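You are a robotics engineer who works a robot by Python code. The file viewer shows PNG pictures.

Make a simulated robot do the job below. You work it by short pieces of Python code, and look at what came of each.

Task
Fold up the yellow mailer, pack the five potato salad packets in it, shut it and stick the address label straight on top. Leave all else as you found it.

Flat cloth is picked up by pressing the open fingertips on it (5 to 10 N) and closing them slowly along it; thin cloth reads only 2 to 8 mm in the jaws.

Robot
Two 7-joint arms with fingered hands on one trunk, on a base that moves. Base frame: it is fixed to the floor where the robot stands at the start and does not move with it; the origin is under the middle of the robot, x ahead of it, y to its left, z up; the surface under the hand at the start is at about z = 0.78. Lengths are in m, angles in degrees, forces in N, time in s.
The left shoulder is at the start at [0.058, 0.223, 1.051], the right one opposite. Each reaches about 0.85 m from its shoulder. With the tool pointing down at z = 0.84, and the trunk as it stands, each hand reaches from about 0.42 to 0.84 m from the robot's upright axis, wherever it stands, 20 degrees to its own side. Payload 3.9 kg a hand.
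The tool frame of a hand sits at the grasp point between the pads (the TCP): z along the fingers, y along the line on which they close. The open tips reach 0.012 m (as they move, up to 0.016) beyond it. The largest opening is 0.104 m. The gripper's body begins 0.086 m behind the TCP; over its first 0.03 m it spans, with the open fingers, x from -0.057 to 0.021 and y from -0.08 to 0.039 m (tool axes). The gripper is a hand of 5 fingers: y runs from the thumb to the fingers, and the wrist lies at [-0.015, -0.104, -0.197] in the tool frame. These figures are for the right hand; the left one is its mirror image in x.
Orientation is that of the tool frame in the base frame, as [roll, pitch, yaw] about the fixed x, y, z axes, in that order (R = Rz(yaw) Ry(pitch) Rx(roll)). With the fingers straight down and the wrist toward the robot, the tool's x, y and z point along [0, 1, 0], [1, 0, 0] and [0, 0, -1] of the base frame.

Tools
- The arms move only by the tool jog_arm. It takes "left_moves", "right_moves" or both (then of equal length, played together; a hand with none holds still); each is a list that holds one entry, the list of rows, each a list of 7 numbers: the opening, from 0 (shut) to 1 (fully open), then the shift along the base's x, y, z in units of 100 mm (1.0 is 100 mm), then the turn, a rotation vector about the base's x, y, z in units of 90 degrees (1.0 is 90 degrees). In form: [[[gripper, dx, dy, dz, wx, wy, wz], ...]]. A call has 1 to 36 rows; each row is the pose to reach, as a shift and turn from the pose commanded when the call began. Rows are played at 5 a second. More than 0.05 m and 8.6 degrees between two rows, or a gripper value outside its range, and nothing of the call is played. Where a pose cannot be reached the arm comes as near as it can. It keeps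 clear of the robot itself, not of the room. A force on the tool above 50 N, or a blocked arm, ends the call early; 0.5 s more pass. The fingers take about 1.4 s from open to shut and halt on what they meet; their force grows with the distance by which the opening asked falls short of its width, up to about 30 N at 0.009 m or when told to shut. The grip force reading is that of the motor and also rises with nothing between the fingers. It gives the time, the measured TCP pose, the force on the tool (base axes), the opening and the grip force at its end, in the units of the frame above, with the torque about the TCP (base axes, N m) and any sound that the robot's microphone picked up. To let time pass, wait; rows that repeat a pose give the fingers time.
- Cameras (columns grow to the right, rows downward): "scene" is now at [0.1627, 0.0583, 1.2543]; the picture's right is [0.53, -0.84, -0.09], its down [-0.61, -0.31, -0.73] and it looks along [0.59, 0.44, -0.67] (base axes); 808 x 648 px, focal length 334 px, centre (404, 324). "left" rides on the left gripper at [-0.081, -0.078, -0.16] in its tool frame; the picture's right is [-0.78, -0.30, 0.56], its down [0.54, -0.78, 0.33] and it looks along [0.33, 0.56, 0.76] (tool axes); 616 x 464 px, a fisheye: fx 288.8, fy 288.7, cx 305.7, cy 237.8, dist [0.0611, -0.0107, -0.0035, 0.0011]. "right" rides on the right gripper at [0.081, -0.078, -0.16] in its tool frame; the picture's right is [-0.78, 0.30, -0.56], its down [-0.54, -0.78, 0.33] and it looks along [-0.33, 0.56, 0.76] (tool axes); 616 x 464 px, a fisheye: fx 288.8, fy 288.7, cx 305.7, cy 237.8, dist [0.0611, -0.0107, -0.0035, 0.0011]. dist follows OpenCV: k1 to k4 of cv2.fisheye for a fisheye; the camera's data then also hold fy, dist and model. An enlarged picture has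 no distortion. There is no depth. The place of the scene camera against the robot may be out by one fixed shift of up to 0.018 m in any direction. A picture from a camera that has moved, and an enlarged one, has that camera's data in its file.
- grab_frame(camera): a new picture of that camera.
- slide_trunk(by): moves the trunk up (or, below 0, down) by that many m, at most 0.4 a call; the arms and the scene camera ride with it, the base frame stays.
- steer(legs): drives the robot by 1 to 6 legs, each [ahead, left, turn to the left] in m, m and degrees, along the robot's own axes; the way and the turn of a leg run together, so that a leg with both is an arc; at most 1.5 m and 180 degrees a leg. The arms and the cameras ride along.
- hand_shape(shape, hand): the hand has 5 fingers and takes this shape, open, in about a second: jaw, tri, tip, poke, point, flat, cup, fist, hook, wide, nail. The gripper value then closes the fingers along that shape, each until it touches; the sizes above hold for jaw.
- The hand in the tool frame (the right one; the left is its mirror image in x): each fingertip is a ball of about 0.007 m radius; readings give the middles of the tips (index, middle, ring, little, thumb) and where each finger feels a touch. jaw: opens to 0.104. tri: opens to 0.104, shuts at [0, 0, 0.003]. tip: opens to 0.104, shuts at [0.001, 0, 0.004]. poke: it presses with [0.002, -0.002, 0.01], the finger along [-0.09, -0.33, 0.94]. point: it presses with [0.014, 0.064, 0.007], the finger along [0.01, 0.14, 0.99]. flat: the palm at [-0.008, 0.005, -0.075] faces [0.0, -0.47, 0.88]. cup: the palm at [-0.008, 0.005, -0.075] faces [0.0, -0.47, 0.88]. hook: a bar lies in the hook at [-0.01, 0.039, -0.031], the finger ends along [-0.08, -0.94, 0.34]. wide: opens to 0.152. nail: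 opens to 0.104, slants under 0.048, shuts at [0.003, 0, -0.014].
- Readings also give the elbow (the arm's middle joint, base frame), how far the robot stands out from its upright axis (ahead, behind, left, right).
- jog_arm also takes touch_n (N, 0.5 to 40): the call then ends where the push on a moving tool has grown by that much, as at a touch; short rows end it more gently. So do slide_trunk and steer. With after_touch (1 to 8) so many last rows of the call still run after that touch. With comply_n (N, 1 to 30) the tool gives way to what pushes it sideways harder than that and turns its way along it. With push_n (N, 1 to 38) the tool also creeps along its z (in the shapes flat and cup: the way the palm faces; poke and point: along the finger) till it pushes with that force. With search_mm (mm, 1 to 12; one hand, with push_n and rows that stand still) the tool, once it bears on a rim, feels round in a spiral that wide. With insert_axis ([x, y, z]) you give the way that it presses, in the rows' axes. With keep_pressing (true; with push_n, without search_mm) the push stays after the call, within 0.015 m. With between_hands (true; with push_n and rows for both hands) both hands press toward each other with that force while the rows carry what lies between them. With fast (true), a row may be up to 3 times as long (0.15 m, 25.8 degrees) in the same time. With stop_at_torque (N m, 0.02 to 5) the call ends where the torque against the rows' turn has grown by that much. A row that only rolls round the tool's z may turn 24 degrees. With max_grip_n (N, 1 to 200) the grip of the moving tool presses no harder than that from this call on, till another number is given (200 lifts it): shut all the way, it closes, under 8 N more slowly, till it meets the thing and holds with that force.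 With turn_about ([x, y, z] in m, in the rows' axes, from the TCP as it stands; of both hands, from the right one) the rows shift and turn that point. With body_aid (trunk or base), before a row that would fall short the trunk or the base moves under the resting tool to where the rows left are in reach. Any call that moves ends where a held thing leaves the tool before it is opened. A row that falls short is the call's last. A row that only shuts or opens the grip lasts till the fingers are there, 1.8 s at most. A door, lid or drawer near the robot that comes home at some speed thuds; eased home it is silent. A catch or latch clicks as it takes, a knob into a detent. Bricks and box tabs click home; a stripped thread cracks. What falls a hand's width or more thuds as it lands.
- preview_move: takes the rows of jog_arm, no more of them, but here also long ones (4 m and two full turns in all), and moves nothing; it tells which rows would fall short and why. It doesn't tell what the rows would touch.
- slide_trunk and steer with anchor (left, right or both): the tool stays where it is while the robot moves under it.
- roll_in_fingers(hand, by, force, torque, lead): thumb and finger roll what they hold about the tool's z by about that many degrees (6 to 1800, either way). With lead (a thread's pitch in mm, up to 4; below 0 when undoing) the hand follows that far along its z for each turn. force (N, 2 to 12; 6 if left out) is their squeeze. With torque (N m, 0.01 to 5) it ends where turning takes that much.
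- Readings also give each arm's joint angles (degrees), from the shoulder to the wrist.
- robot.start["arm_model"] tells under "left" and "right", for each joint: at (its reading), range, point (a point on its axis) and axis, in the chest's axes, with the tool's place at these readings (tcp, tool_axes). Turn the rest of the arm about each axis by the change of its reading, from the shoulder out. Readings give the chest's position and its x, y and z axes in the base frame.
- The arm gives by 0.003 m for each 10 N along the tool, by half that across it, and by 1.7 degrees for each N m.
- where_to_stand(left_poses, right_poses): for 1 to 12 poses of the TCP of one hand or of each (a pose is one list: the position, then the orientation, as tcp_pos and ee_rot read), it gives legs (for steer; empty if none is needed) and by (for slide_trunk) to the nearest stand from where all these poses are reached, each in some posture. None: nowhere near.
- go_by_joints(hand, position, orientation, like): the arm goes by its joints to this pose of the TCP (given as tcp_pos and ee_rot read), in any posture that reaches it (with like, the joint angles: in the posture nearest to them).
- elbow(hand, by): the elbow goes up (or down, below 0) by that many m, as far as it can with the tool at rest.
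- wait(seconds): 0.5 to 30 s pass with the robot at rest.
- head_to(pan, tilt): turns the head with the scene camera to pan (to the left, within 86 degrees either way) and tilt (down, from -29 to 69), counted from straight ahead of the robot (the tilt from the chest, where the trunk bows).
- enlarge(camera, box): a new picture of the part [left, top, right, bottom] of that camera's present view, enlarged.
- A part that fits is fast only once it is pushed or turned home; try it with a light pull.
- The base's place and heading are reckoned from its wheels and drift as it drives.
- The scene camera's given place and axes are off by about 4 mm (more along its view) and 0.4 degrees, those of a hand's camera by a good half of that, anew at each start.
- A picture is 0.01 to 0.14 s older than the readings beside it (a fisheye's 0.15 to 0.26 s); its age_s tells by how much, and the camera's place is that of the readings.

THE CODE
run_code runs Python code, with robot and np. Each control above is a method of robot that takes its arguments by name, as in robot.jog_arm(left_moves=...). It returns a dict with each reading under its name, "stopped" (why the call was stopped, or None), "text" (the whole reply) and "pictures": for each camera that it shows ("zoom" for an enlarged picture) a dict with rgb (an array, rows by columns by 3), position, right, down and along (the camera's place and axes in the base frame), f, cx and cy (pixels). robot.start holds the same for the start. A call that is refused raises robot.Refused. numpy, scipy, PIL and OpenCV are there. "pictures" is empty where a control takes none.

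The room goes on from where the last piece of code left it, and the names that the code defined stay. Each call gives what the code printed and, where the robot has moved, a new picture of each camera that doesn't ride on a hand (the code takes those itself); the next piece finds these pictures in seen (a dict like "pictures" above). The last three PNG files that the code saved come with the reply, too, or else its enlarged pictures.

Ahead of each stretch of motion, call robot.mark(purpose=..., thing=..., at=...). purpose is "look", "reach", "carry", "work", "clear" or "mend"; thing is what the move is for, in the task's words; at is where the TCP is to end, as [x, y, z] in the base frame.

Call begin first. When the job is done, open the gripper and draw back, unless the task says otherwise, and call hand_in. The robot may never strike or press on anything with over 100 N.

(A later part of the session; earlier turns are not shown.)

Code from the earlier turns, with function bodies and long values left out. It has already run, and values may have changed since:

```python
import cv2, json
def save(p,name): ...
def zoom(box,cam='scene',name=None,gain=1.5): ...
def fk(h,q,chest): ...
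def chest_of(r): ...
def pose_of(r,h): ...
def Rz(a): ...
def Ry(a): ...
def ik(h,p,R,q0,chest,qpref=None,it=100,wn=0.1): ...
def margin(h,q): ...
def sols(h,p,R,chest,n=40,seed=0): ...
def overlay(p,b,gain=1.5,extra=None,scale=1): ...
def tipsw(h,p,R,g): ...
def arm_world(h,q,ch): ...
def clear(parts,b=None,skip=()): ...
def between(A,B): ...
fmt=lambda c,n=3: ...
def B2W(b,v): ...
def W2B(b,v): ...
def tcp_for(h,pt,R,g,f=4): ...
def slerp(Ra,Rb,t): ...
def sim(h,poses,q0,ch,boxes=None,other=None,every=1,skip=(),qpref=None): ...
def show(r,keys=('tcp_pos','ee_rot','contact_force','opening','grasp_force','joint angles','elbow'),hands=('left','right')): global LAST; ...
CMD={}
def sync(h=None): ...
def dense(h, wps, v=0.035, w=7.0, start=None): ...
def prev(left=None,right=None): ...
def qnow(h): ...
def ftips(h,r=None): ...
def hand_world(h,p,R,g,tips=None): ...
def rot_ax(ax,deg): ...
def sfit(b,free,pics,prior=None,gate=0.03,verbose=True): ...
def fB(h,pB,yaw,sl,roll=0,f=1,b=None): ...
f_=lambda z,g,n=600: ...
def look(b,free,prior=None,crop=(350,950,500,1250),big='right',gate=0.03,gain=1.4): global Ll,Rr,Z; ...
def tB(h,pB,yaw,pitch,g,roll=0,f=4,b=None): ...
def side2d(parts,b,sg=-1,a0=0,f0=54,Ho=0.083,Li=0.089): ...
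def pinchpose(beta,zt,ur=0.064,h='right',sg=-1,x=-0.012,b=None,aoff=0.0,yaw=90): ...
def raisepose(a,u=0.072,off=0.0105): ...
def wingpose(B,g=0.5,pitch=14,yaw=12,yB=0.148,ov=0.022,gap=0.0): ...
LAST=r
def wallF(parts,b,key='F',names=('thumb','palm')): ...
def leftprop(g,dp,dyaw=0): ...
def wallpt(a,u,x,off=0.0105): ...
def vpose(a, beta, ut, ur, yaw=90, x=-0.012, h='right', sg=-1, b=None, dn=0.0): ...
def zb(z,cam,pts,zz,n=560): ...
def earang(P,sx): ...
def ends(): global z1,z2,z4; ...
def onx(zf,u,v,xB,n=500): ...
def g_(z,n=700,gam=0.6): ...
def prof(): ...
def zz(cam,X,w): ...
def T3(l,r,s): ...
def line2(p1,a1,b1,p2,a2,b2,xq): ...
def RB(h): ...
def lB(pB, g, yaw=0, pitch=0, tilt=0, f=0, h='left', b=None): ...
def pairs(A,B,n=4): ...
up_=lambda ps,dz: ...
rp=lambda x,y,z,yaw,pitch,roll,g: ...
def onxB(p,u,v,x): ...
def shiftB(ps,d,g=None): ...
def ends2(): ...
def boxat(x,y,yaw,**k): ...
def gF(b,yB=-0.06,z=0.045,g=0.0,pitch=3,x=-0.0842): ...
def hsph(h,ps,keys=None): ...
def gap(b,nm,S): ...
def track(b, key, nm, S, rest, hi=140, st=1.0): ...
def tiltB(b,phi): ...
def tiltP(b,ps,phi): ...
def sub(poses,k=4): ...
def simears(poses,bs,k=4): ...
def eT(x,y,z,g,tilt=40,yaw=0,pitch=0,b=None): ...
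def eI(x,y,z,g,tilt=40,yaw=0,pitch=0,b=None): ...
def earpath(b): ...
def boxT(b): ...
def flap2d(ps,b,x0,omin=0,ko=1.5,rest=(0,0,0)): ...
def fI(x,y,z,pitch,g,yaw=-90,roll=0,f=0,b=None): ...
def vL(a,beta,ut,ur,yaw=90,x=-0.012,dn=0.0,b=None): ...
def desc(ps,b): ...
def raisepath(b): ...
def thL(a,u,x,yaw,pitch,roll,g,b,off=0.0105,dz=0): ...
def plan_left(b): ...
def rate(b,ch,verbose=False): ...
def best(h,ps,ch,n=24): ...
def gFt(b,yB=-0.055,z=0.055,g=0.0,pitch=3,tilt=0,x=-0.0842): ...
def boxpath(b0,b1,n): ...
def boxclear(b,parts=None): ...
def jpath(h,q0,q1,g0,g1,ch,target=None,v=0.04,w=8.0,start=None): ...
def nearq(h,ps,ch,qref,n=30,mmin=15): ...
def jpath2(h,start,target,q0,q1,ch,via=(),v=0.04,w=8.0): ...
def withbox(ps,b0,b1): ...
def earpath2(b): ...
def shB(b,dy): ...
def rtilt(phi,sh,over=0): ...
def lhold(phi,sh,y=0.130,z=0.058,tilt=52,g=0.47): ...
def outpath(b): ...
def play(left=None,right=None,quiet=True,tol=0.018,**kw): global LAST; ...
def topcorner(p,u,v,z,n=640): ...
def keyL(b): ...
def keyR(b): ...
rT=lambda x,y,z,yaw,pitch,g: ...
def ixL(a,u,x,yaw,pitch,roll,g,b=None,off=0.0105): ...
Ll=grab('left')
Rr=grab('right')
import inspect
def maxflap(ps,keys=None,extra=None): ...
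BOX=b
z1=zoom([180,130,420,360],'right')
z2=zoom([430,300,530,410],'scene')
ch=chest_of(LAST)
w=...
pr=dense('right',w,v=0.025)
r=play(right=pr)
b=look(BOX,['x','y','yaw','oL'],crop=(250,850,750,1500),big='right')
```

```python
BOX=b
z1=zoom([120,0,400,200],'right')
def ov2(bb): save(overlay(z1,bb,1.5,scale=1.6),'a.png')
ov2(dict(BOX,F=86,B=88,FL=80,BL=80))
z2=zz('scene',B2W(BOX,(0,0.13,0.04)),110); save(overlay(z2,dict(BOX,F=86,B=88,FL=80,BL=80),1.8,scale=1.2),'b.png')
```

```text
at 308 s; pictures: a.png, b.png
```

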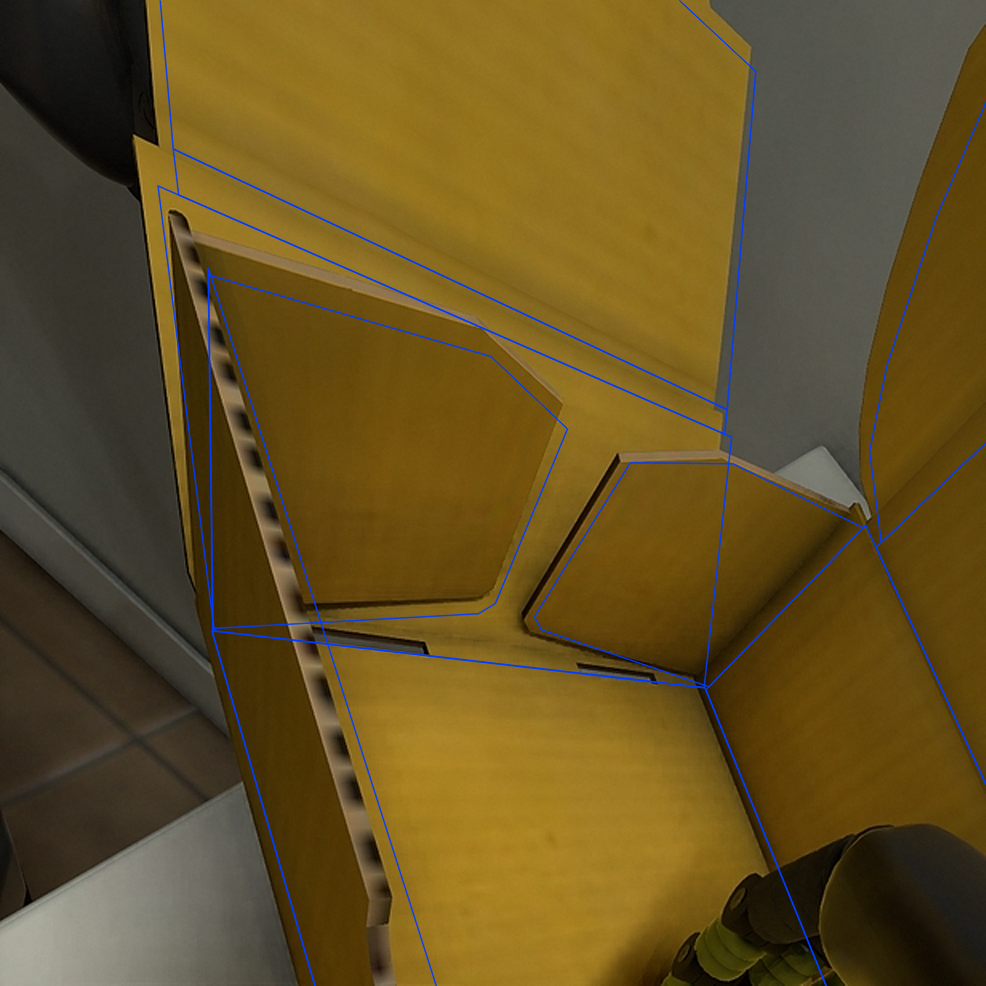

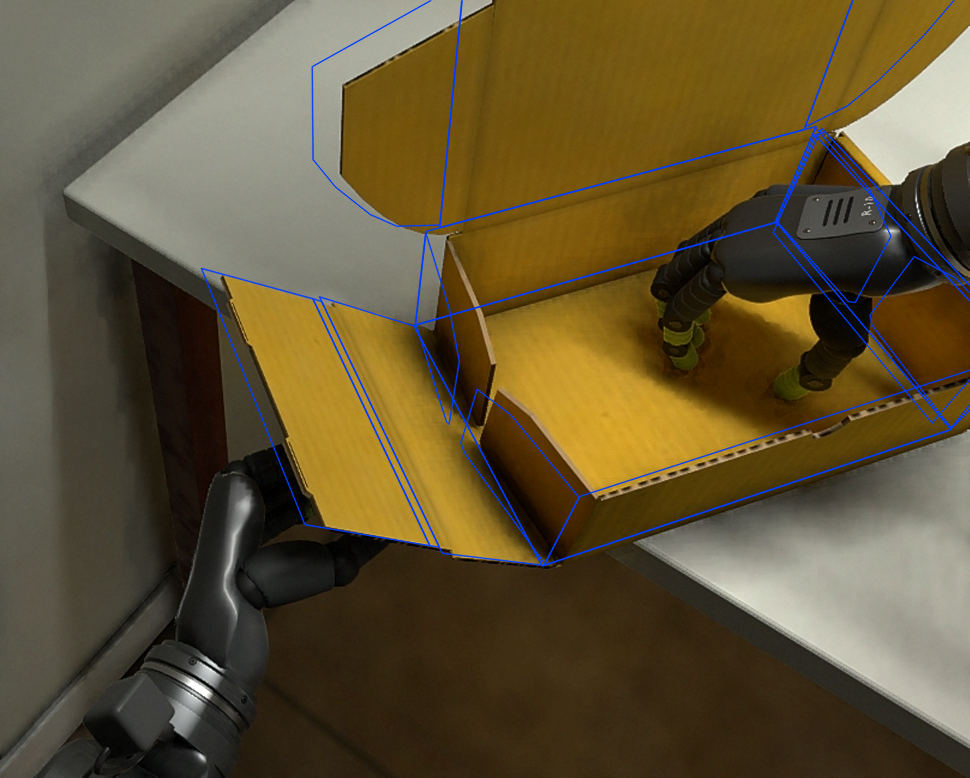

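```python
b=sfit(dict(BOX,F=85,B=89,FL=85,BL=85),['x','y','yaw','oL','lid','F'],[Ll,Rr],prior={'lid':3},gate=0.02)
print(b); BOX=b
for h in ('left','right'): print(h,np.round([W2B(b,t) for t in ftips(h)],3).tolist())
ch=chest_of(LAST)
w=[thL(45,.068,-.045,-84,88,78,.15,BOX),thL(56,.067,-.045,-85,86,60,.30,BOX),thL(68,.064,-.038,-86,84,42,.45,BOX),thL(79,.058,-.030,-88,81,24,.58,BOX),thL(89,.053,-.022,-90,78,8,.68,BOX)]
pl=dense('left',w,v=0.012,w=6); print(len(pl))
def flapang(ps,b):
    S,nm=hsph('left',ps)
    for o in np.arange(100,20,-0.5):
        pass
    for o in np.arange(20,100,0.5):
        bb=dict(b,oL=o); ok=True
        # all spheres must be outside (below) the flap plane
        Y=np.array([W2B(b,s[:3]) for s in S]); t=np.radians(o); u=(Y[:,1]-0.1262)*np.cos(t)+Y[:,2]*np.sin(t); d=(Y[:,1]-0.1262)*np.sin(t)-Y[:,2]*np.cos(t)-S[:,3]-0.002
        k=(u>0)&(u<0.171)&(abs(Y[:,0])<0.083)
        if k.sum()==0 or d[k].min()>0: 
            i=np.where(k)[0][np.argmin(d[k])]; return o,nm[i],round(u[i],3),round(Y[i,0],3)
for ps in [CMD['left']]+pl: print(flapang(ps,BOX))
Q=sim('left',pl,qnow('left'),ch,dict(BOX,oL=90),every=3,skip=('oL','sL','iL'))
```

```text
sfit {'x': '0.4852±1.0', 'y': '0.4351±0.6', 'yaw': '60.6±0.3', 'oL': '41.0±0.4', 'lid': '0.7±0.3', 'F': '83.3±1.4'} n [309, 429] med 1.5 in2mm 53%
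{'x': 0.4852, 'y': 0.4351, 'yaw': 60.6, 'F': 83.3, 'z': 0.783, 'B': 89, 'lid': 0.7, 'wL': 0, 'sR': 90, 'iR': 90, 'FR': 90, 'BR': 90, 'oR': 90, 'FL': 85, 'BL': 85, 'oL': 41.0, 'sL': 0, 'iL': 0}
left [[-0.018, 0.191, 0.039], [-0.016, 0.191, 0.023], [-0.014, 0.195, 0.006], [-0.013, 0.207, -0.008], [-0.04, 0.188, 0.033]]
right [[0.005, -0.002, 0.009], [0.017, -0.015, 0.008], [0.029, -0.024, 0.012], [0.038, -0.035, 0.025], [-0.033, -0.046, 0.009]]
17
(np.float64(37.5), 'idx', np.float64(0.076), np.float64(-0.019))
(np.float64(44.0), 'idx', np.float64(0.076), np.float64(-0.018))
(np.float64(50.0), 'idx', np.float64(0.077), np.float64(-0.016))
(np.float64(54.0), 'idx', np.float64(0.08), np.float64(-0.014))
(np.float64(58.0), 'idx', np.float64(0.083), np.float64(-0.012))
(np.float64(62.0), 'idx', np.float64(0.086), np.float64(-0.01))
(np.float64(65.5), 'idx', np.float64(0.09), np.float64(-0.008))
(np.float64(69.0), 'idx', np.float64(0.094), np.float64(-0.006))
(np.float64(73.0), 'idx', np.float64(0.099), np.float64(-0.004))
(np.float64(76.0), 'idx', np.float64(0.104), np.float64(-0.002))
(np.float64(79.0), 'idx', np.float64(0.109), np.float64(-0.001))
(np.float64(82.0), 'idx', np.float64(0.113), np.float64(-0.001))
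(np.float64(85.0), 'idx', np.float64(0.117), np.float64(-0.002))
(np.float64(87.5), 'idx', np.float64(0.121), np.float64(-0.003))
(np.float64(90.0), 'idx', np.float64(0.125), np.float64(-0.005))
(np.float64(92.5), 'idx', np.float64(0.129), np.float64(-0.008))
(np.float64(95.0), 'mid', np.float64(0.129), np.float64(0.005))
(np.float64(97.5), 'mid', np.float64(0.134), np.float64(0.001))
0 [0.304 0.503 0.821] e0 [-23  -2  -9 108  -4  11  81] m21 | ring/table:48 idx/FL:48 mid/FL:48 thumb/FL:49
3 [0.314 0.5   0.836] e0 [-20  -2  -9 106  -9  16  75] m21 | idx/FL:38 thumb/FL:39 mid/FL:39 mid/BL:41
6 [0.324 0.5   0.849] e0 [-17   1  -9 104 -14  22  71] m24 | mid/BL:31 thumb/FL:31 idx/FL:32 mid/FL:34
9 [0.336 0.5   0.862] e0 [-13   4 -10 102 -18  27  67] m27 | thumb/FL:22 ring/BL:27 mid/BL:28 mid/FL:34
12 [0.348 0.495 0.87 ] e0 [ -8   9 -12 100 -23  31  63] m32 | thumb/FL:12 ring/BL:27 mid/BL:35 lit/BL:35
15 [0.359 0.488 0.876] e0 [ -2  14 -14  97 -28  35  60] m37 | thumb/FL:2 thumb/BL:25 lit/wL:41 ring/BL:43
16 [0.363 0.485 0.878] e0 [  0  16 -16  97 -30  37  59] m39 | thumb/FL:-2 thumb/BL:21 lit/wL:43 thumb/base:46
at 308 s; pictures: none, as the robot has not moved
```

```python
seg=pl[:13]
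robot.mark(purpose='work',thing='left side wall of the yellow mailer',at=seg[-1][0].round(3).tolist())
r=play(left=seg,touch_n=5); show(r)
BOX.update(oL=87,FL=91,BL=91)
b=look(BOX,['x','y','yaw','oL','F'],crop=(250,850,750,1500),big='right')
```

```text
[left off target by 73.2 mm 57.8 deg -> resync]
t 308.4 stopped: stopped in row 1 (right hand): the held thing left the tool; the commanded pose is now the measured one
  left tcp_pos [0.3031, 0.5076, 0.8134] ee_rot [91.6, 85.7, 66.0] contact [-1.0, 0.2, -0.6] opening 0.0104 grasp_f 0.0 joint a [-22.7, -0.1, -9.7, 107.7, -1.7, 10.0, 84.1] elbow [-0.2109, 0.4464, 0.8514]
  right tcp_pos [0.5033, 0.4137, 0.7956] ee_rot [179.8, 0.5, -165.0] contact [-0.6, -1.0, 2.5] opening 0.0423 grasp_f 0.1 joint a [78.6, 22.3, -95.2, 59.3, 117.3, -51.3, -62.5] elbow [0.3789, 0.0768, 1.0792]
  > right_touch: [-, [-0.0067, 0.027, 0.0116], -, -, [0.0039, -0.0328, 0.0112]]
  > left joints allow a turn about the tool's z of: [290.0, -160.0]
  > stopped in row 1 (right hand): the held thing left the tool; the commanded pose is now the measured one
sfit {'x': '0.4885±0.9', 'y': '0.4332±0.5', 'yaw': '60.4±0.2', 'oL': '88.1±3.1', 'F': '84.0±1.2'} n [221, 220, 510] med 4.8 in2mm 37%
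left [[-0.014, 0.195, 0.037], [-0.012, 0.195, 0.02], [-0.011, 0.2, 0.004], [-0.01, 0.211, -0.011], [-0.041, 0.193, 0.03]]
right [[0.006, 0.002, 0.009], [0.018, -0.011, 0.008], [0.03, -0.021, 0.012], [0.04, -0.031, 0.025], [-0.03, -0.043, 0.009]]
at 308 s; pictures: scene, a.png, b.png
```

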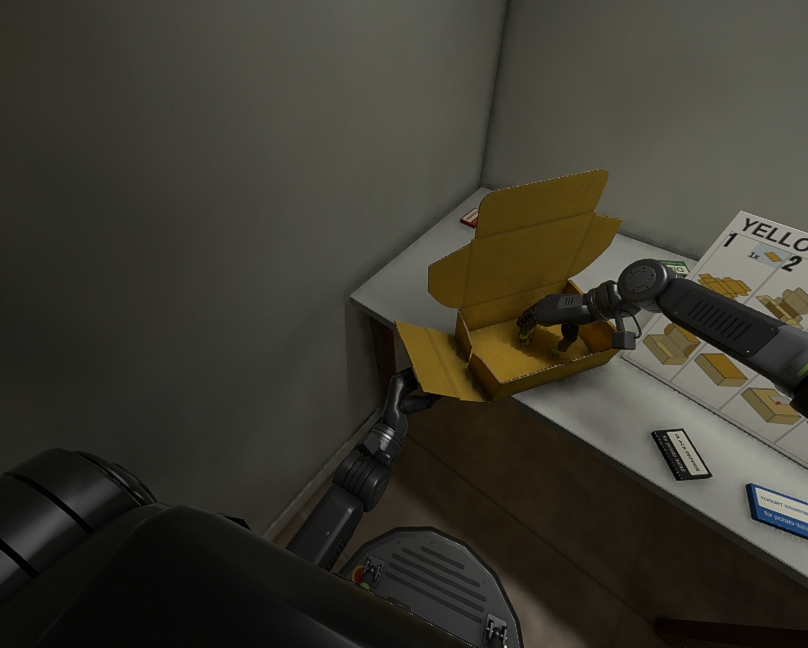

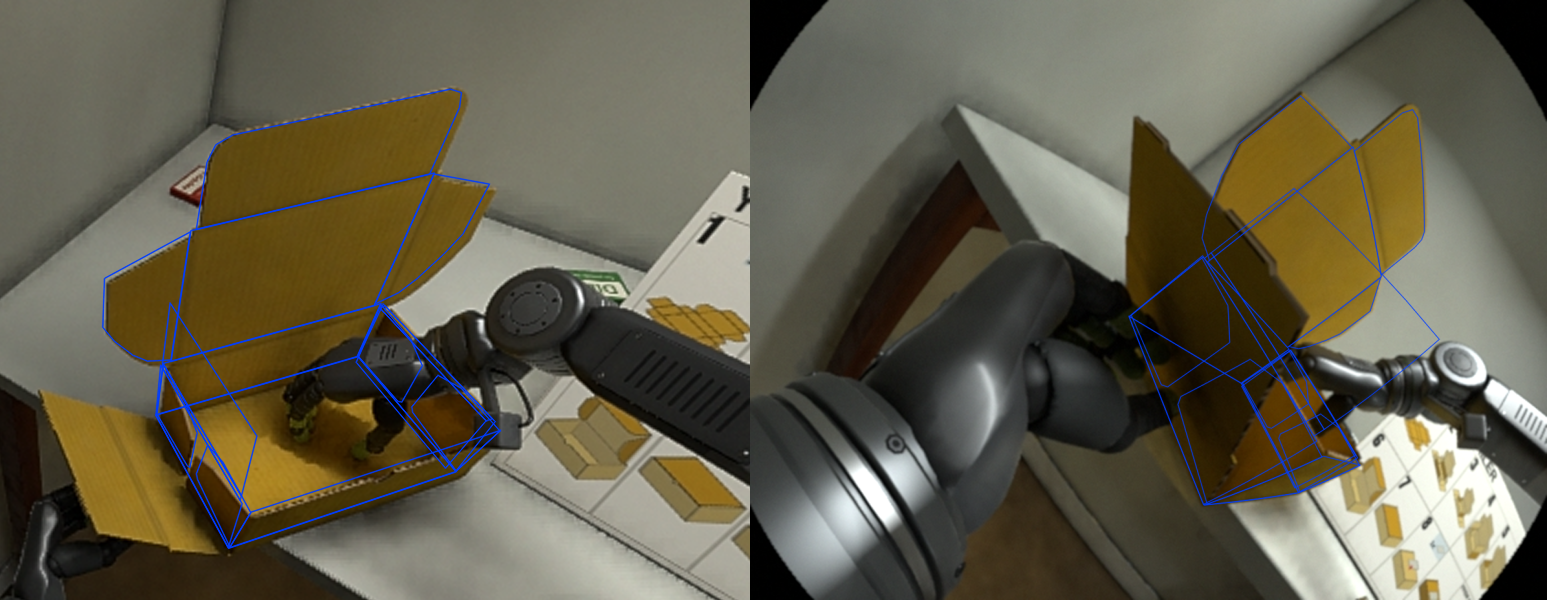

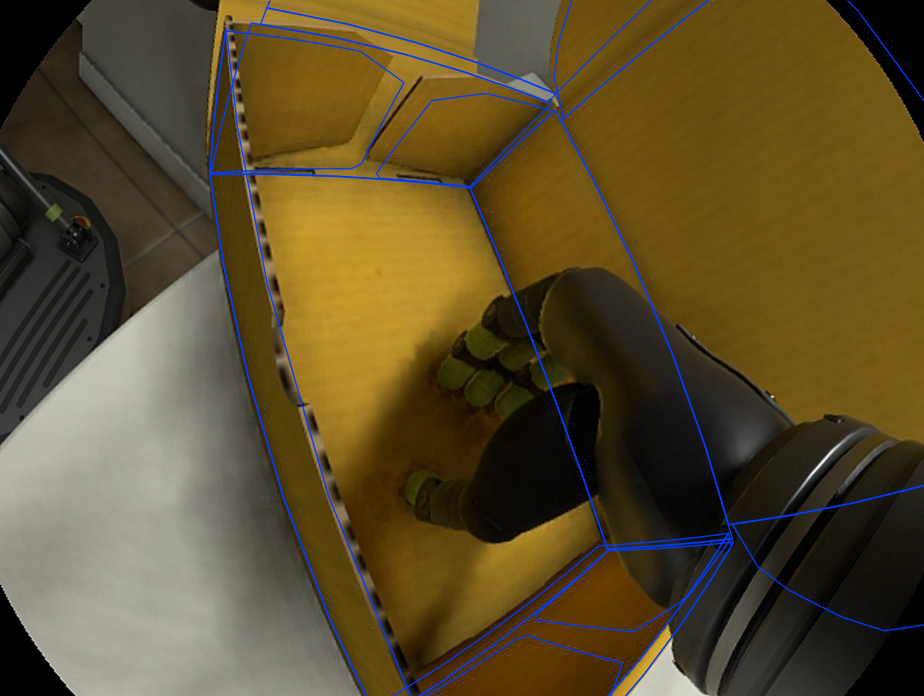

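```python
BOX.update(oL=40,FL=84,BL=84)
BOX=sfit(BOX,['x','y','yaw','oL','F'],[Ll,Rr],gate=0.02)
sync('right'); sync('left')
p0,R0,g0=CMD['right']; ax=R0[:,0].copy()
# lean so that the finger side goes down a little
for sgn in (1,-1):
    R1=rot_ax(ax,sgn*2.5)@R0; t=tipsw('right',p0,R1,0.40)
    if t[1][2]<t[4][2]: break
print(np.round([W2B(BOX,t_) for t_ in tipsw('right',p0,R1,0.40)],4).tolist())
pr=dense('right',[(p0+[0,0,-0.011],R1,0.40,3)])
robot.mark(purpose='work',thing='base of the yellow mailer, to hold it',at=pr[-1][0].round(3).tolist())
r=play(right=pr); show(r)
```

```text
sfit {'x': '0.4858±1.2', 'y': '0.4349±0.7', 'yaw': '60.5±0.2', 'oL': '40.8±0.4', 'F': '83.6±1.1'} n [271, 451] med 1.7 in2mm 52%
[[0.0056, -0.0019, 0.0078], [0.0176, -0.0142, 0.0076], [0.0299, -0.0251, 0.0117], [0.0407, -0.0352, 0.0266], [-0.0304, -0.0459, 0.0112]]
  [right is [-0.  2. 10.] mm off its aim]
t 309.6 stopped: None
  left tcp_pos [0.3008, 0.5068, 0.8163] ee_rot [90.3, 85.7, 64.8] contact [0.1, 0.1, -0.6] opening 0.0095 grasp_f 0.1 joint a [-22.6, -0.1, -9.7, 107.6, -1.7, 10.1, 84.1] elbow [-0.2122, 0.4455, 0.8519]
  right tcp_pos [0.503, 0.4156, 0.7946] ee_rot [-179.2, 0.7, -165.2] contact [-0.2, -0.3, 20.1] opening 0.0419 grasp_f 0.0 joint a [78.8, 21.2, -95.7, 58.4, 116.4, -51.4, -61.5] elbow [0.3732, 0.0815, 1.0795]
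  > left_touch: [[-0.01, 0.0136, 0.0115], -, -, -, -]
  > right_touch: [[0.0095, 0.0271, 0.0107], [-0.0068, 0.0252, 0.0104], -, -, [0.0035, -0.0319, 0.0122]]
  > right joints allow a turn about the tool's z of: [20.0, -30.0]
at 310 s; pictures: scene
```

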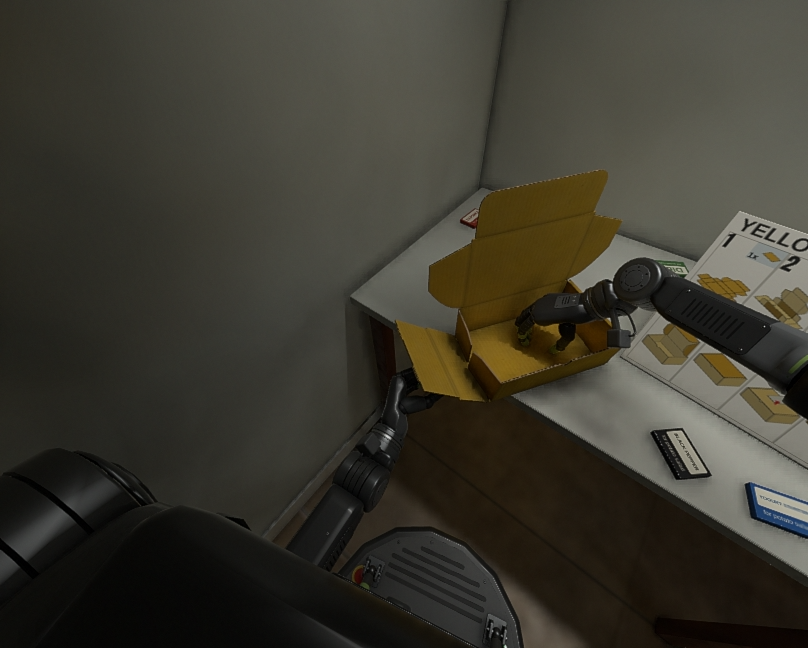

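```python
w=[thL(45,.068,-.045,-84,88,78,.15,BOX),thL(56,.067,-.045,-85,86,60,.30,BOX),thL(68,.064,-.038,-86,84,42,.45,BOX),thL(79,.058,-.030,-88,81,24,.58,BOX)]
pl=dense('left',w,v=0.012,w=6); print(len(pl))
robot.mark(purpose='work',thing='left side wall of the yellow mailer',at=pl[-1][0].round(3).tolist())
r=play(left=pl,touch_n=5); show(r)
ok=not r['stopped']
if ok: BOX.update(oL=87,FL=91,BL=91)
b=look(BOX,['x','y','yaw','oL','F'],crop=(250,850,750,1500),big='right')
```

```text
14
t 314.2 stopped: None
  left tcp_pos [0.3538, 0.4938, 0.8726] ee_rot [99.5, 24.2, 66.1] contact [-0.8, 1.3, -0.6] opening 0.0598 grasp_f 0.1 joint a [-4.9, 14.2, -16.6, 98.6, -13.9, 31.0, 54.7] elbow [-0.1469, 0.5515, 0.836]
  right tcp_pos [0.5027, 0.4138, 0.795] ee_rot [-179.4, 0.7, -165.0] contact [-1.3, -4.9, 19.9] opening 0.0429 grasp_f 0.1 joint a [78.7, 21.5, -95.5, 58.4, 116.6, -51.8, -61.9] elbow [0.3768, 0.0818, 1.08]
  > left_touch: [[-0.0101, 0.041, 0.0115], -, -, -, -]
  > right_touch: [[0.0102, 0.0292, 0.0127], -, -, -, -]
  > left joints allow a turn about the tool's z of: [230.0, -60.0]
sfit {'x': '0.4869±1.0', 'y': '0.4326±0.6', 'yaw': '60.1±0.2', 'oL': '90.0±1.0', 'F': '84.5±1.0'} n [194, 252, 549] med 3.1 in2mm 44%
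left [[-0.004, 0.136, 0.125], [0.012, 0.139, 0.118], [0.028, 0.142, 0.113], [0.042, 0.157, 0.111], [-0.03, 0.147, 0.055]]
right [[0.008, 0.001, 0.008], [0.019, -0.011, 0.009], [0.031, -0.021, 0.011], [0.041, -0.031, 0.024], [-0.028, -0.044, 0.009]]
at 314 s; pictures: scene, a.png, b.png
```

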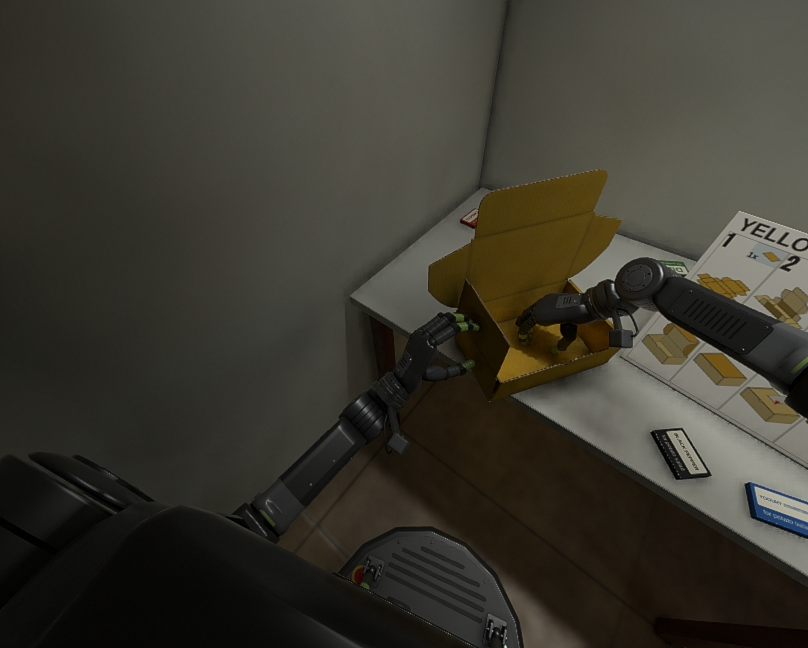

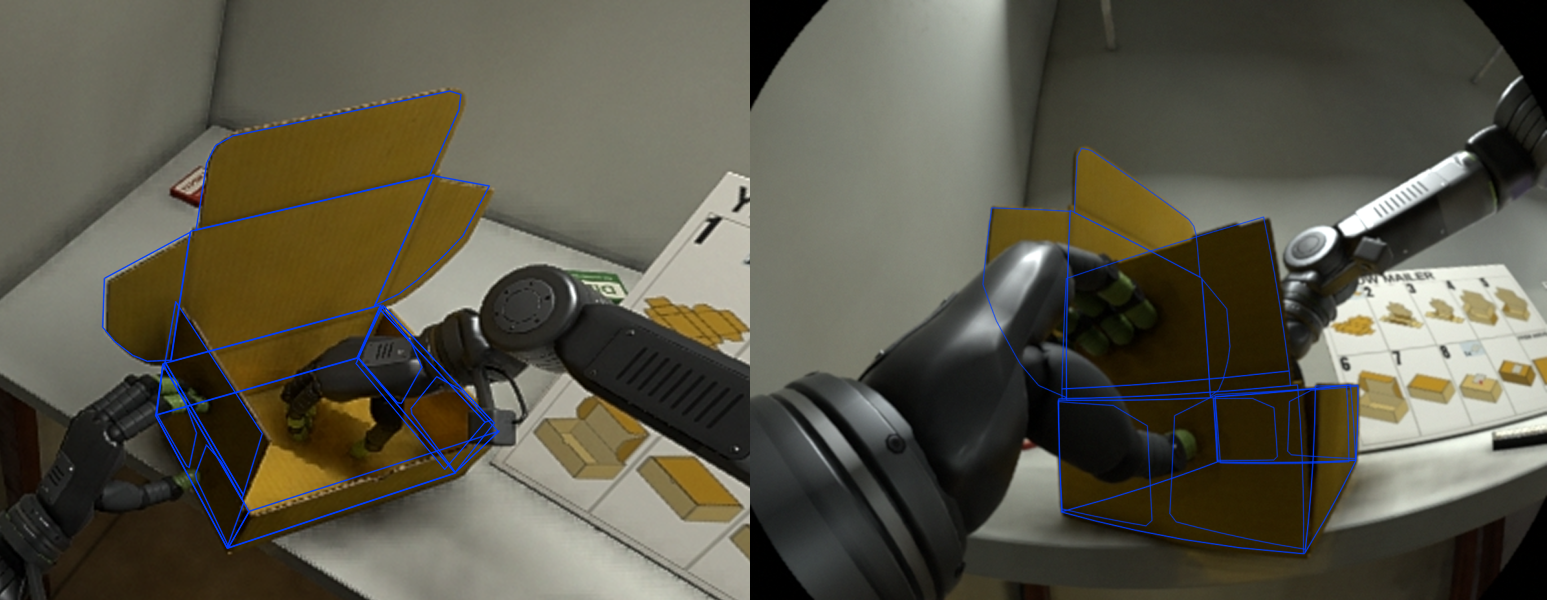

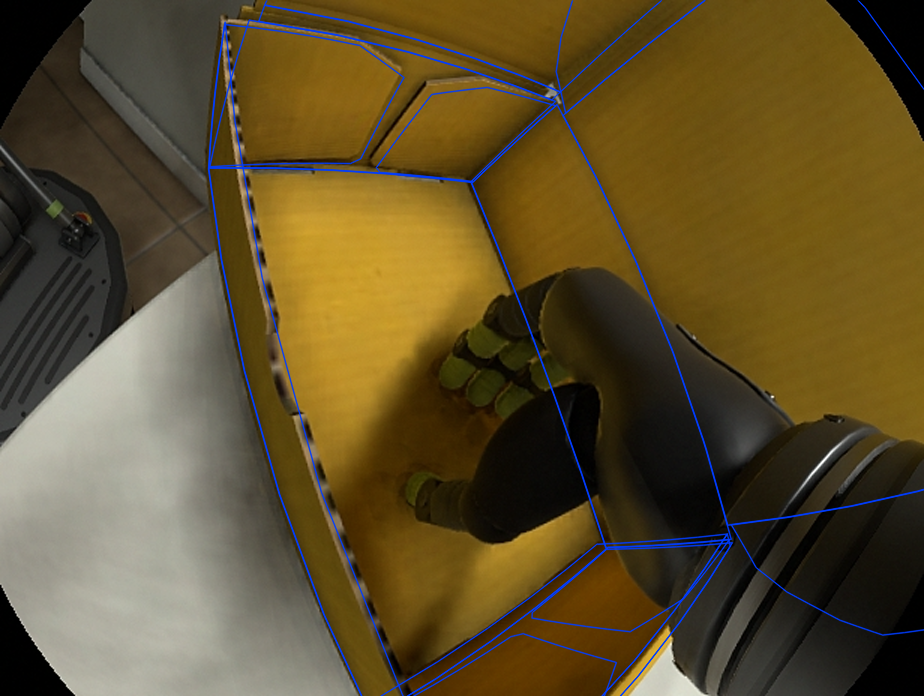

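```python
BOX=b
z1=zoom([135,0,395,130],'right')
im=f_(z1) if False else z1
save(cv2.resize(np.clip(z1['rgb']*1.7,0,255).astype(np.uint8),None,fx=2.2,fy=2.2,interpolation=cv2.INTER_CUBIC),'a.png')
save(overlay(z1,BOX,1.7,scale=2.2),'b.png')
```

```text
at 314 s; pictures: a.png, b.png
```

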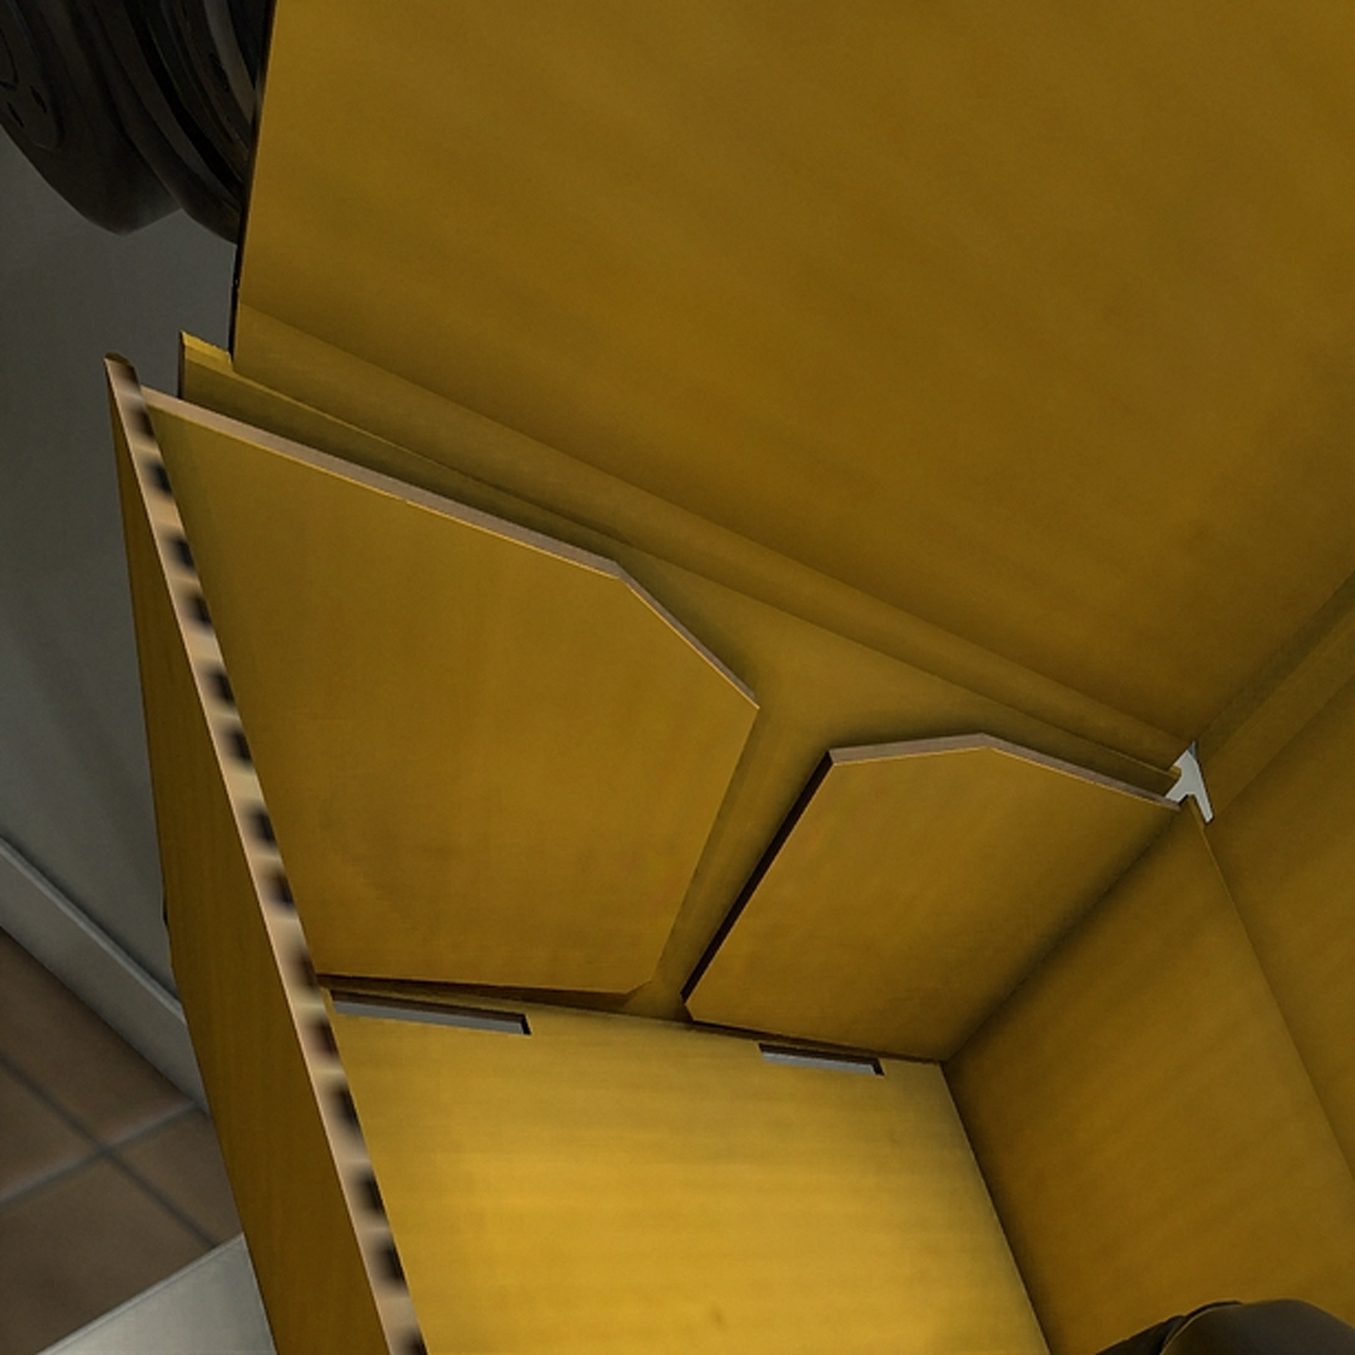

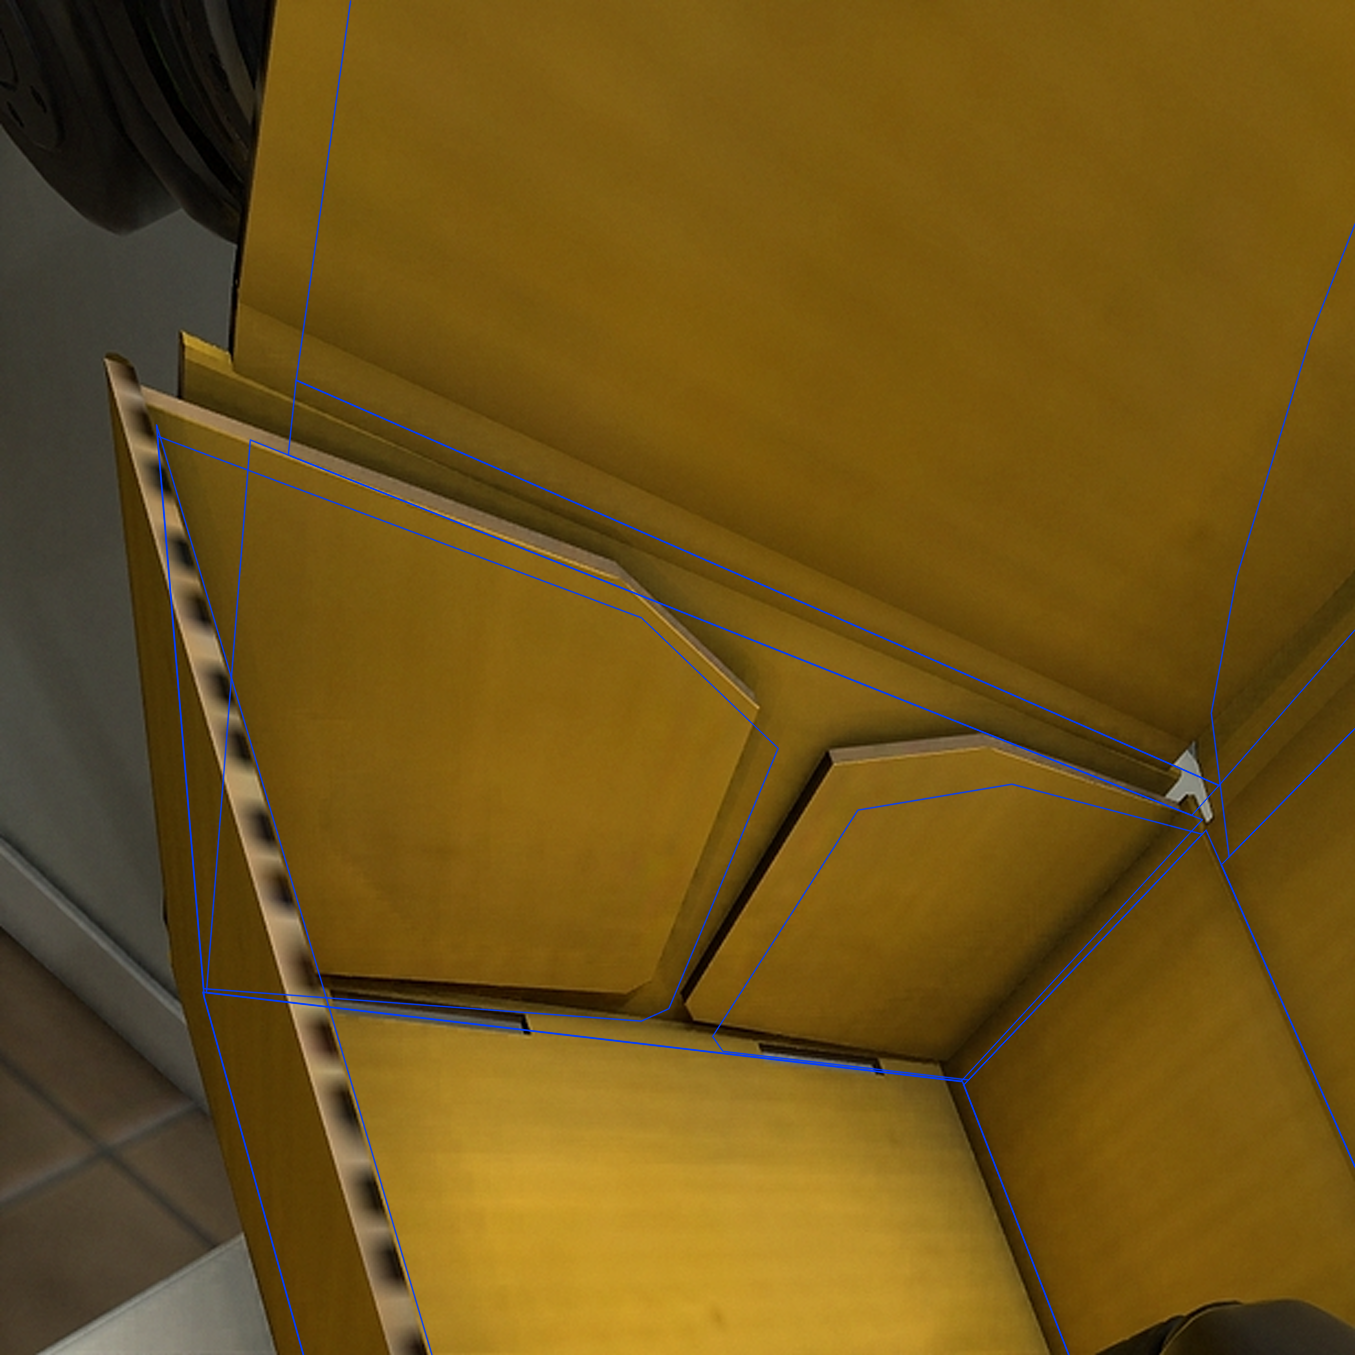

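```python
ch=chest_of(LAST)
def roofB(b,beta):
    tot=90-beta; return dict(b,oL=90,sL=tot/2,iL=tot/2)
keys=[(80,.054,.048),(60,.053,.054),(40,.052,.057),(20,.051,.058),(0,.049,.058),(-20,.046,.058),(-40,.042,.058),(-60,.037,.058),(-75,.033,.058),(-85,.030,.058)]
W_=[vL(90,be,ut,ur,x=-0.014,b=BOX) for be,ut,ur in keys]
W_[0]=(W_[0][0],slerp(CMD['left'][1],W_[0][1],0.6),W_[0][2])
W_[0]=(tcp_for('left',B2W(BOX,(-0.023,0.140,0.054)),W_[0][1],0.64,4),W_[0][1],0.64)
q=qnow('left'); oth={**hand_world('right',*pose_of(LAST,'right'),0.4),**arm_world('right',qnow('right'),ch)}
for (be,ut,ur),ps in zip(keys,W_):
    q,e=ik('left',ps[0],ps[1],q,ch,it=80,wn=0.02); parts={**hand_world('left',*ps),**arm_world('left',q,ch)}
    print(be,'g%.2f'%ps[2],np.round([W2B(BOX,t) for t in tipsw('left',*ps)],3)[[0,3,4]].tolist(),'e%.0f'%(e*1000),np.round(np.degrees(q)).astype(int),'m%.0f'%margin('left',q),fmt(clear(parts,roofB(BOX,be),('FL','BL')),6),'oth %.0f'%(between(parts,oth)[0]*1000))
```

```text
80 g0.64 [[-0.015, 0.129, 0.135], [0.032, 0.151, 0.129], [-0.023, 0.14, 0.054]] e0 [  0  16 -18  93 -19  41  50] m39 mid/iL:3 idx/iL:3 thumb/oL:5 ring/iL:7 thumb/sL:23 lit/iL:23 oth 117
60 g0.69 [[-0.02, 0.108, 0.135], [0.029, 0.127, 0.141], [-0.014, 0.137, 0.053]] e0 [  6  26 -25  98 -26  29  55] m46 mid/iL:-0 idx/iL:0 thumb/oL:2 ring/iL:4 lit/iL:20 thumb/sL:22 oth 101
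40 g0.71 [[-0.02, 0.089, 0.127], [0.029, 0.106, 0.137], [-0.014, 0.137, 0.052]] e0 [ 16  38 -39 105 -29  11  68] m39 mid/iL:-1 idx/iL:-1 thumb/oL:2 ring/iL:3 lit/iL:18 thumb/sL:22 oth 81
20 g0.69 [[-0.02, 0.075, 0.112], [0.029, 0.089, 0.126], [-0.014, 0.137, 0.051]] e0 [ 40  48 -67 109 -25  -6  79] m35 mid/iL:-2 idx/iL:-2 ring/iL:2 thumb/oL:2 fore/wall:5 upper/wall:5 oth 64
0 g0.64 [[-0.02, 0.068, 0.093], [0.029, 0.079, 0.109], [-0.014, 0.137, 0.049]] e0 [ 67  48 -95 110  -8 -16  78] m34 fore/wall:-11 upper/wall:-11 mid/iL:-3 idx/iL:-2 ring/iL:1 thumb/oL:2 oth 51
-20 g0.57 [[-0.02, 0.067, 0.072], [0.029, 0.074, 0.09], [-0.014, 0.137, 0.046]] e0 [  87   42 -114  109   11  -20   75] m33 mid/iL:-3 idx/iL:-3 ring/iL:0 fore/wall:2 upper/wall:2 thumb/oL:2 oth 45
-40 g0.48 [[-0.02, 0.073, 0.053], [0.028, 0.076, 0.071], [-0.014, 0.137, 0.042]] e0 [ 100   33 -128  106   28  -19   73] m19 mid/iL:-3 idx/iL:-3 ring/iL:0 thumb/oL:2 lit/iL:10 thumb/sL:17 oth 45
-60 g0.35 [[-0.02, 0.085, 0.037], [0.028, 0.085, 0.055], [-0.014, 0.137, 0.037]] e0 [ 109   22 -140  103   43  -15   71] m7 mid/iL:-2 idx/iL:-2 ring/iL:1 thumb/oL:2 lit/iL:8 thumb/sL:14 oth 48
-75 g0.24 [[-0.02, 0.098, 0.029], [0.028, 0.094, 0.046], [-0.014, 0.137, 0.033]] e0 [ 113   15 -146  100   61  -11   61] m1 mid/iL:-1 idx/iL:-1 ring/iL:1 thumb/oL:2 lit/iL:6 thumb/sL:13 oth 50
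-85 g0.15 [[-0.02, 0.107, 0.025], [0.028, 0.102, 0.042], [-0.014, 0.137, 0.03]] e0 [ 113   14 -146   99   73  -12   50] m1 mid/iL:-1 idx/iL:-1 ring/iL:1 thumb/oL:2 lit/iL:5 mid/oL:11 oth 53
at 314 s; pictures: none, as the robot has not moved
```

```python
def elb(h,q,ch): return fk(h,q,ch)[2][3]
def listsol(h,ps,ch,n=40):
    S=sols(h,ps[0],ps[1],ch,n=n); out=[]
    for q in S:
        if all(np.abs(q-o).max()>0.35 for o in out): out.append(q)
    out.sort(key=lambda q:elb(h,q,ch)[2])
    for q in out: print('   ',np.round(np.degrees(q)).astype(int),'m%.0f'%margin(h,q),'elbow',np.round(elb(h,q,ch),2))
for i in (4,9):
    print(keys[i]); listsol('left',W_[i],ch)
pl=dense('left',W_,v=0.02,w=7)
prev(left=pl)
```

```text
(0, 0.049, 0.058)
    [  12    2   -6  110 -131   64  139] m25 elbow [-0.04  0.52  0.84]
    [ 11 -11   4 110  43 -74 -52] m12 elbow [-0.02  0.45  0.84]
    [ 13  11 -14 110  51 -56 -34] m34 elbow [-0.05  0.57  0.84]
    [  38   43  -57  110 -138   24 -169] m3 elbow [-0.03  0.74  0.96]
    [ 40  44 -60 110  39 -22  15] m34 elbow [-0.03  0.75  0.97]
    [  55   48  -80  110 -163   17 -133] m1 elbow [-0.    0.77  1.02]
    [ 56  48 -81 110  14 -16  50] m34 elbow [-0.    0.77  1.02]
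    [ 65  48 -93 110  -4 -16  73] m34 elbow [0.01 0.78 1.05]
    [  72   48 -100  110  163   17  -91] m1 elbow [0.02 0.78 1.07]
    [ 101   35 -140  110  -50  -33  144] m7 elbow [0.1  0.75 1.18]
(-85, 0.03, 0.058)
    [  27   -7  -12   99 -163   99  150] m1 elbow [0.06 0.5  0.87]
    [  26  -22    2   99    0 -102  -47] m1 elbow [0.07 0.42 0.89]
    [  36   14  -34   99 -143   88  171] m1 elbow [0.05 0.62 0.9 ]
    [ 36  15 -35  99  38 -88  -8] m27 elbow [0.05 0.62 0.9 ]
    [  53   29  -62   99 -127   71 -171] m1 elbow [0.07 0.7  0.98]
    [ 61  32 -72  99  57 -65  13] m45 elbow [0.08 0.72 1.01]
    [  71   34  -85   99 -118   57 -161] m11 elbow [0.09 0.73 1.05]
    [ 108   20 -138   99   75  -21   41] m9 elbow [0.15 0.69 1.23]
every row is in reach
at 314 s; pictures: scene
```

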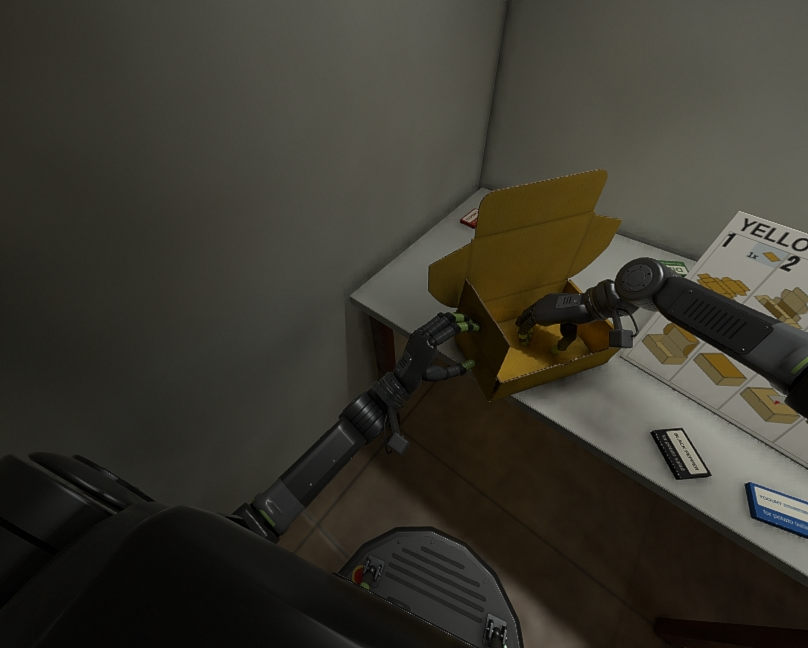

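```python
def leanL(ps,phi,psi=0,b=None):
    b=b or BOX; p,R,g=ps; th=tipsw('left',p,R,g)[4]
    for s in (1,-1):
        R1=R@Ry(s*phi)
        w=(R1@np.array([0.015,-0.104,-0.197]))@Rz(b['yaw']); w0=(R@np.array([0.015,-0.104,-0.197]))@Rz(b['yaw'])
        if w[0]<=w0[0]: break
    R1=Rz(psi)@R1
    return (tcp_for('left',th,R1,g,4),R1,g)
for phi,psi in ((12,0),(20,0),(15,8),(25,8),(30,0)):
    W2=[leanL(ps,phi*min(1,(i+1)/2),psi*min(1,(i+1)/2)*(1 if i<6 else 0.3)) for i,ps in enumerate(W_)]
    pl=dense('left',W2,v=0.01,w=3); q=qnow('left'); E=[];M=[]
    for ps in pl:
        q,e=ik('left',ps[0],ps[1],q,ch,it=30); E.append(elb('left',q,ch)); M.append(margin('left',q))
    E=np.array(E); print(phi,psi,'elbow ymax %.2f'%E[:,1].max(),'end',np.round(E[-1],2),np.round(np.degrees(q)).astype(int),'m%.0f'%min(M),'e%.0f'%(e*1000))
```

```text
12 0 elbow ymax 0.75 end [0.1  0.73 1.06] [ 73  32 -90 105  47 -62  26] m28 e0
20 0 elbow ymax 0.72 end [0.08 0.7  0.99] [ 56  28 -72 107  32 -76  16] m26 e0
15 8 elbow ymax 0.71 end [0.07 0.69 0.97] [ 52  27 -65 106  34 -78  14] m26 e0
25 8 elbow ymax 0.64 end [0.05 0.63 0.9 ] [ 37  17 -51 108  14 -87  -2] m22 e0
30 0 elbow ymax 0.66 end [0.05 0.65 0.91] [ 40  20 -58 110  12 -85   1] m25 e0
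at 314 s; pictures: none, as the robot has not moved
```

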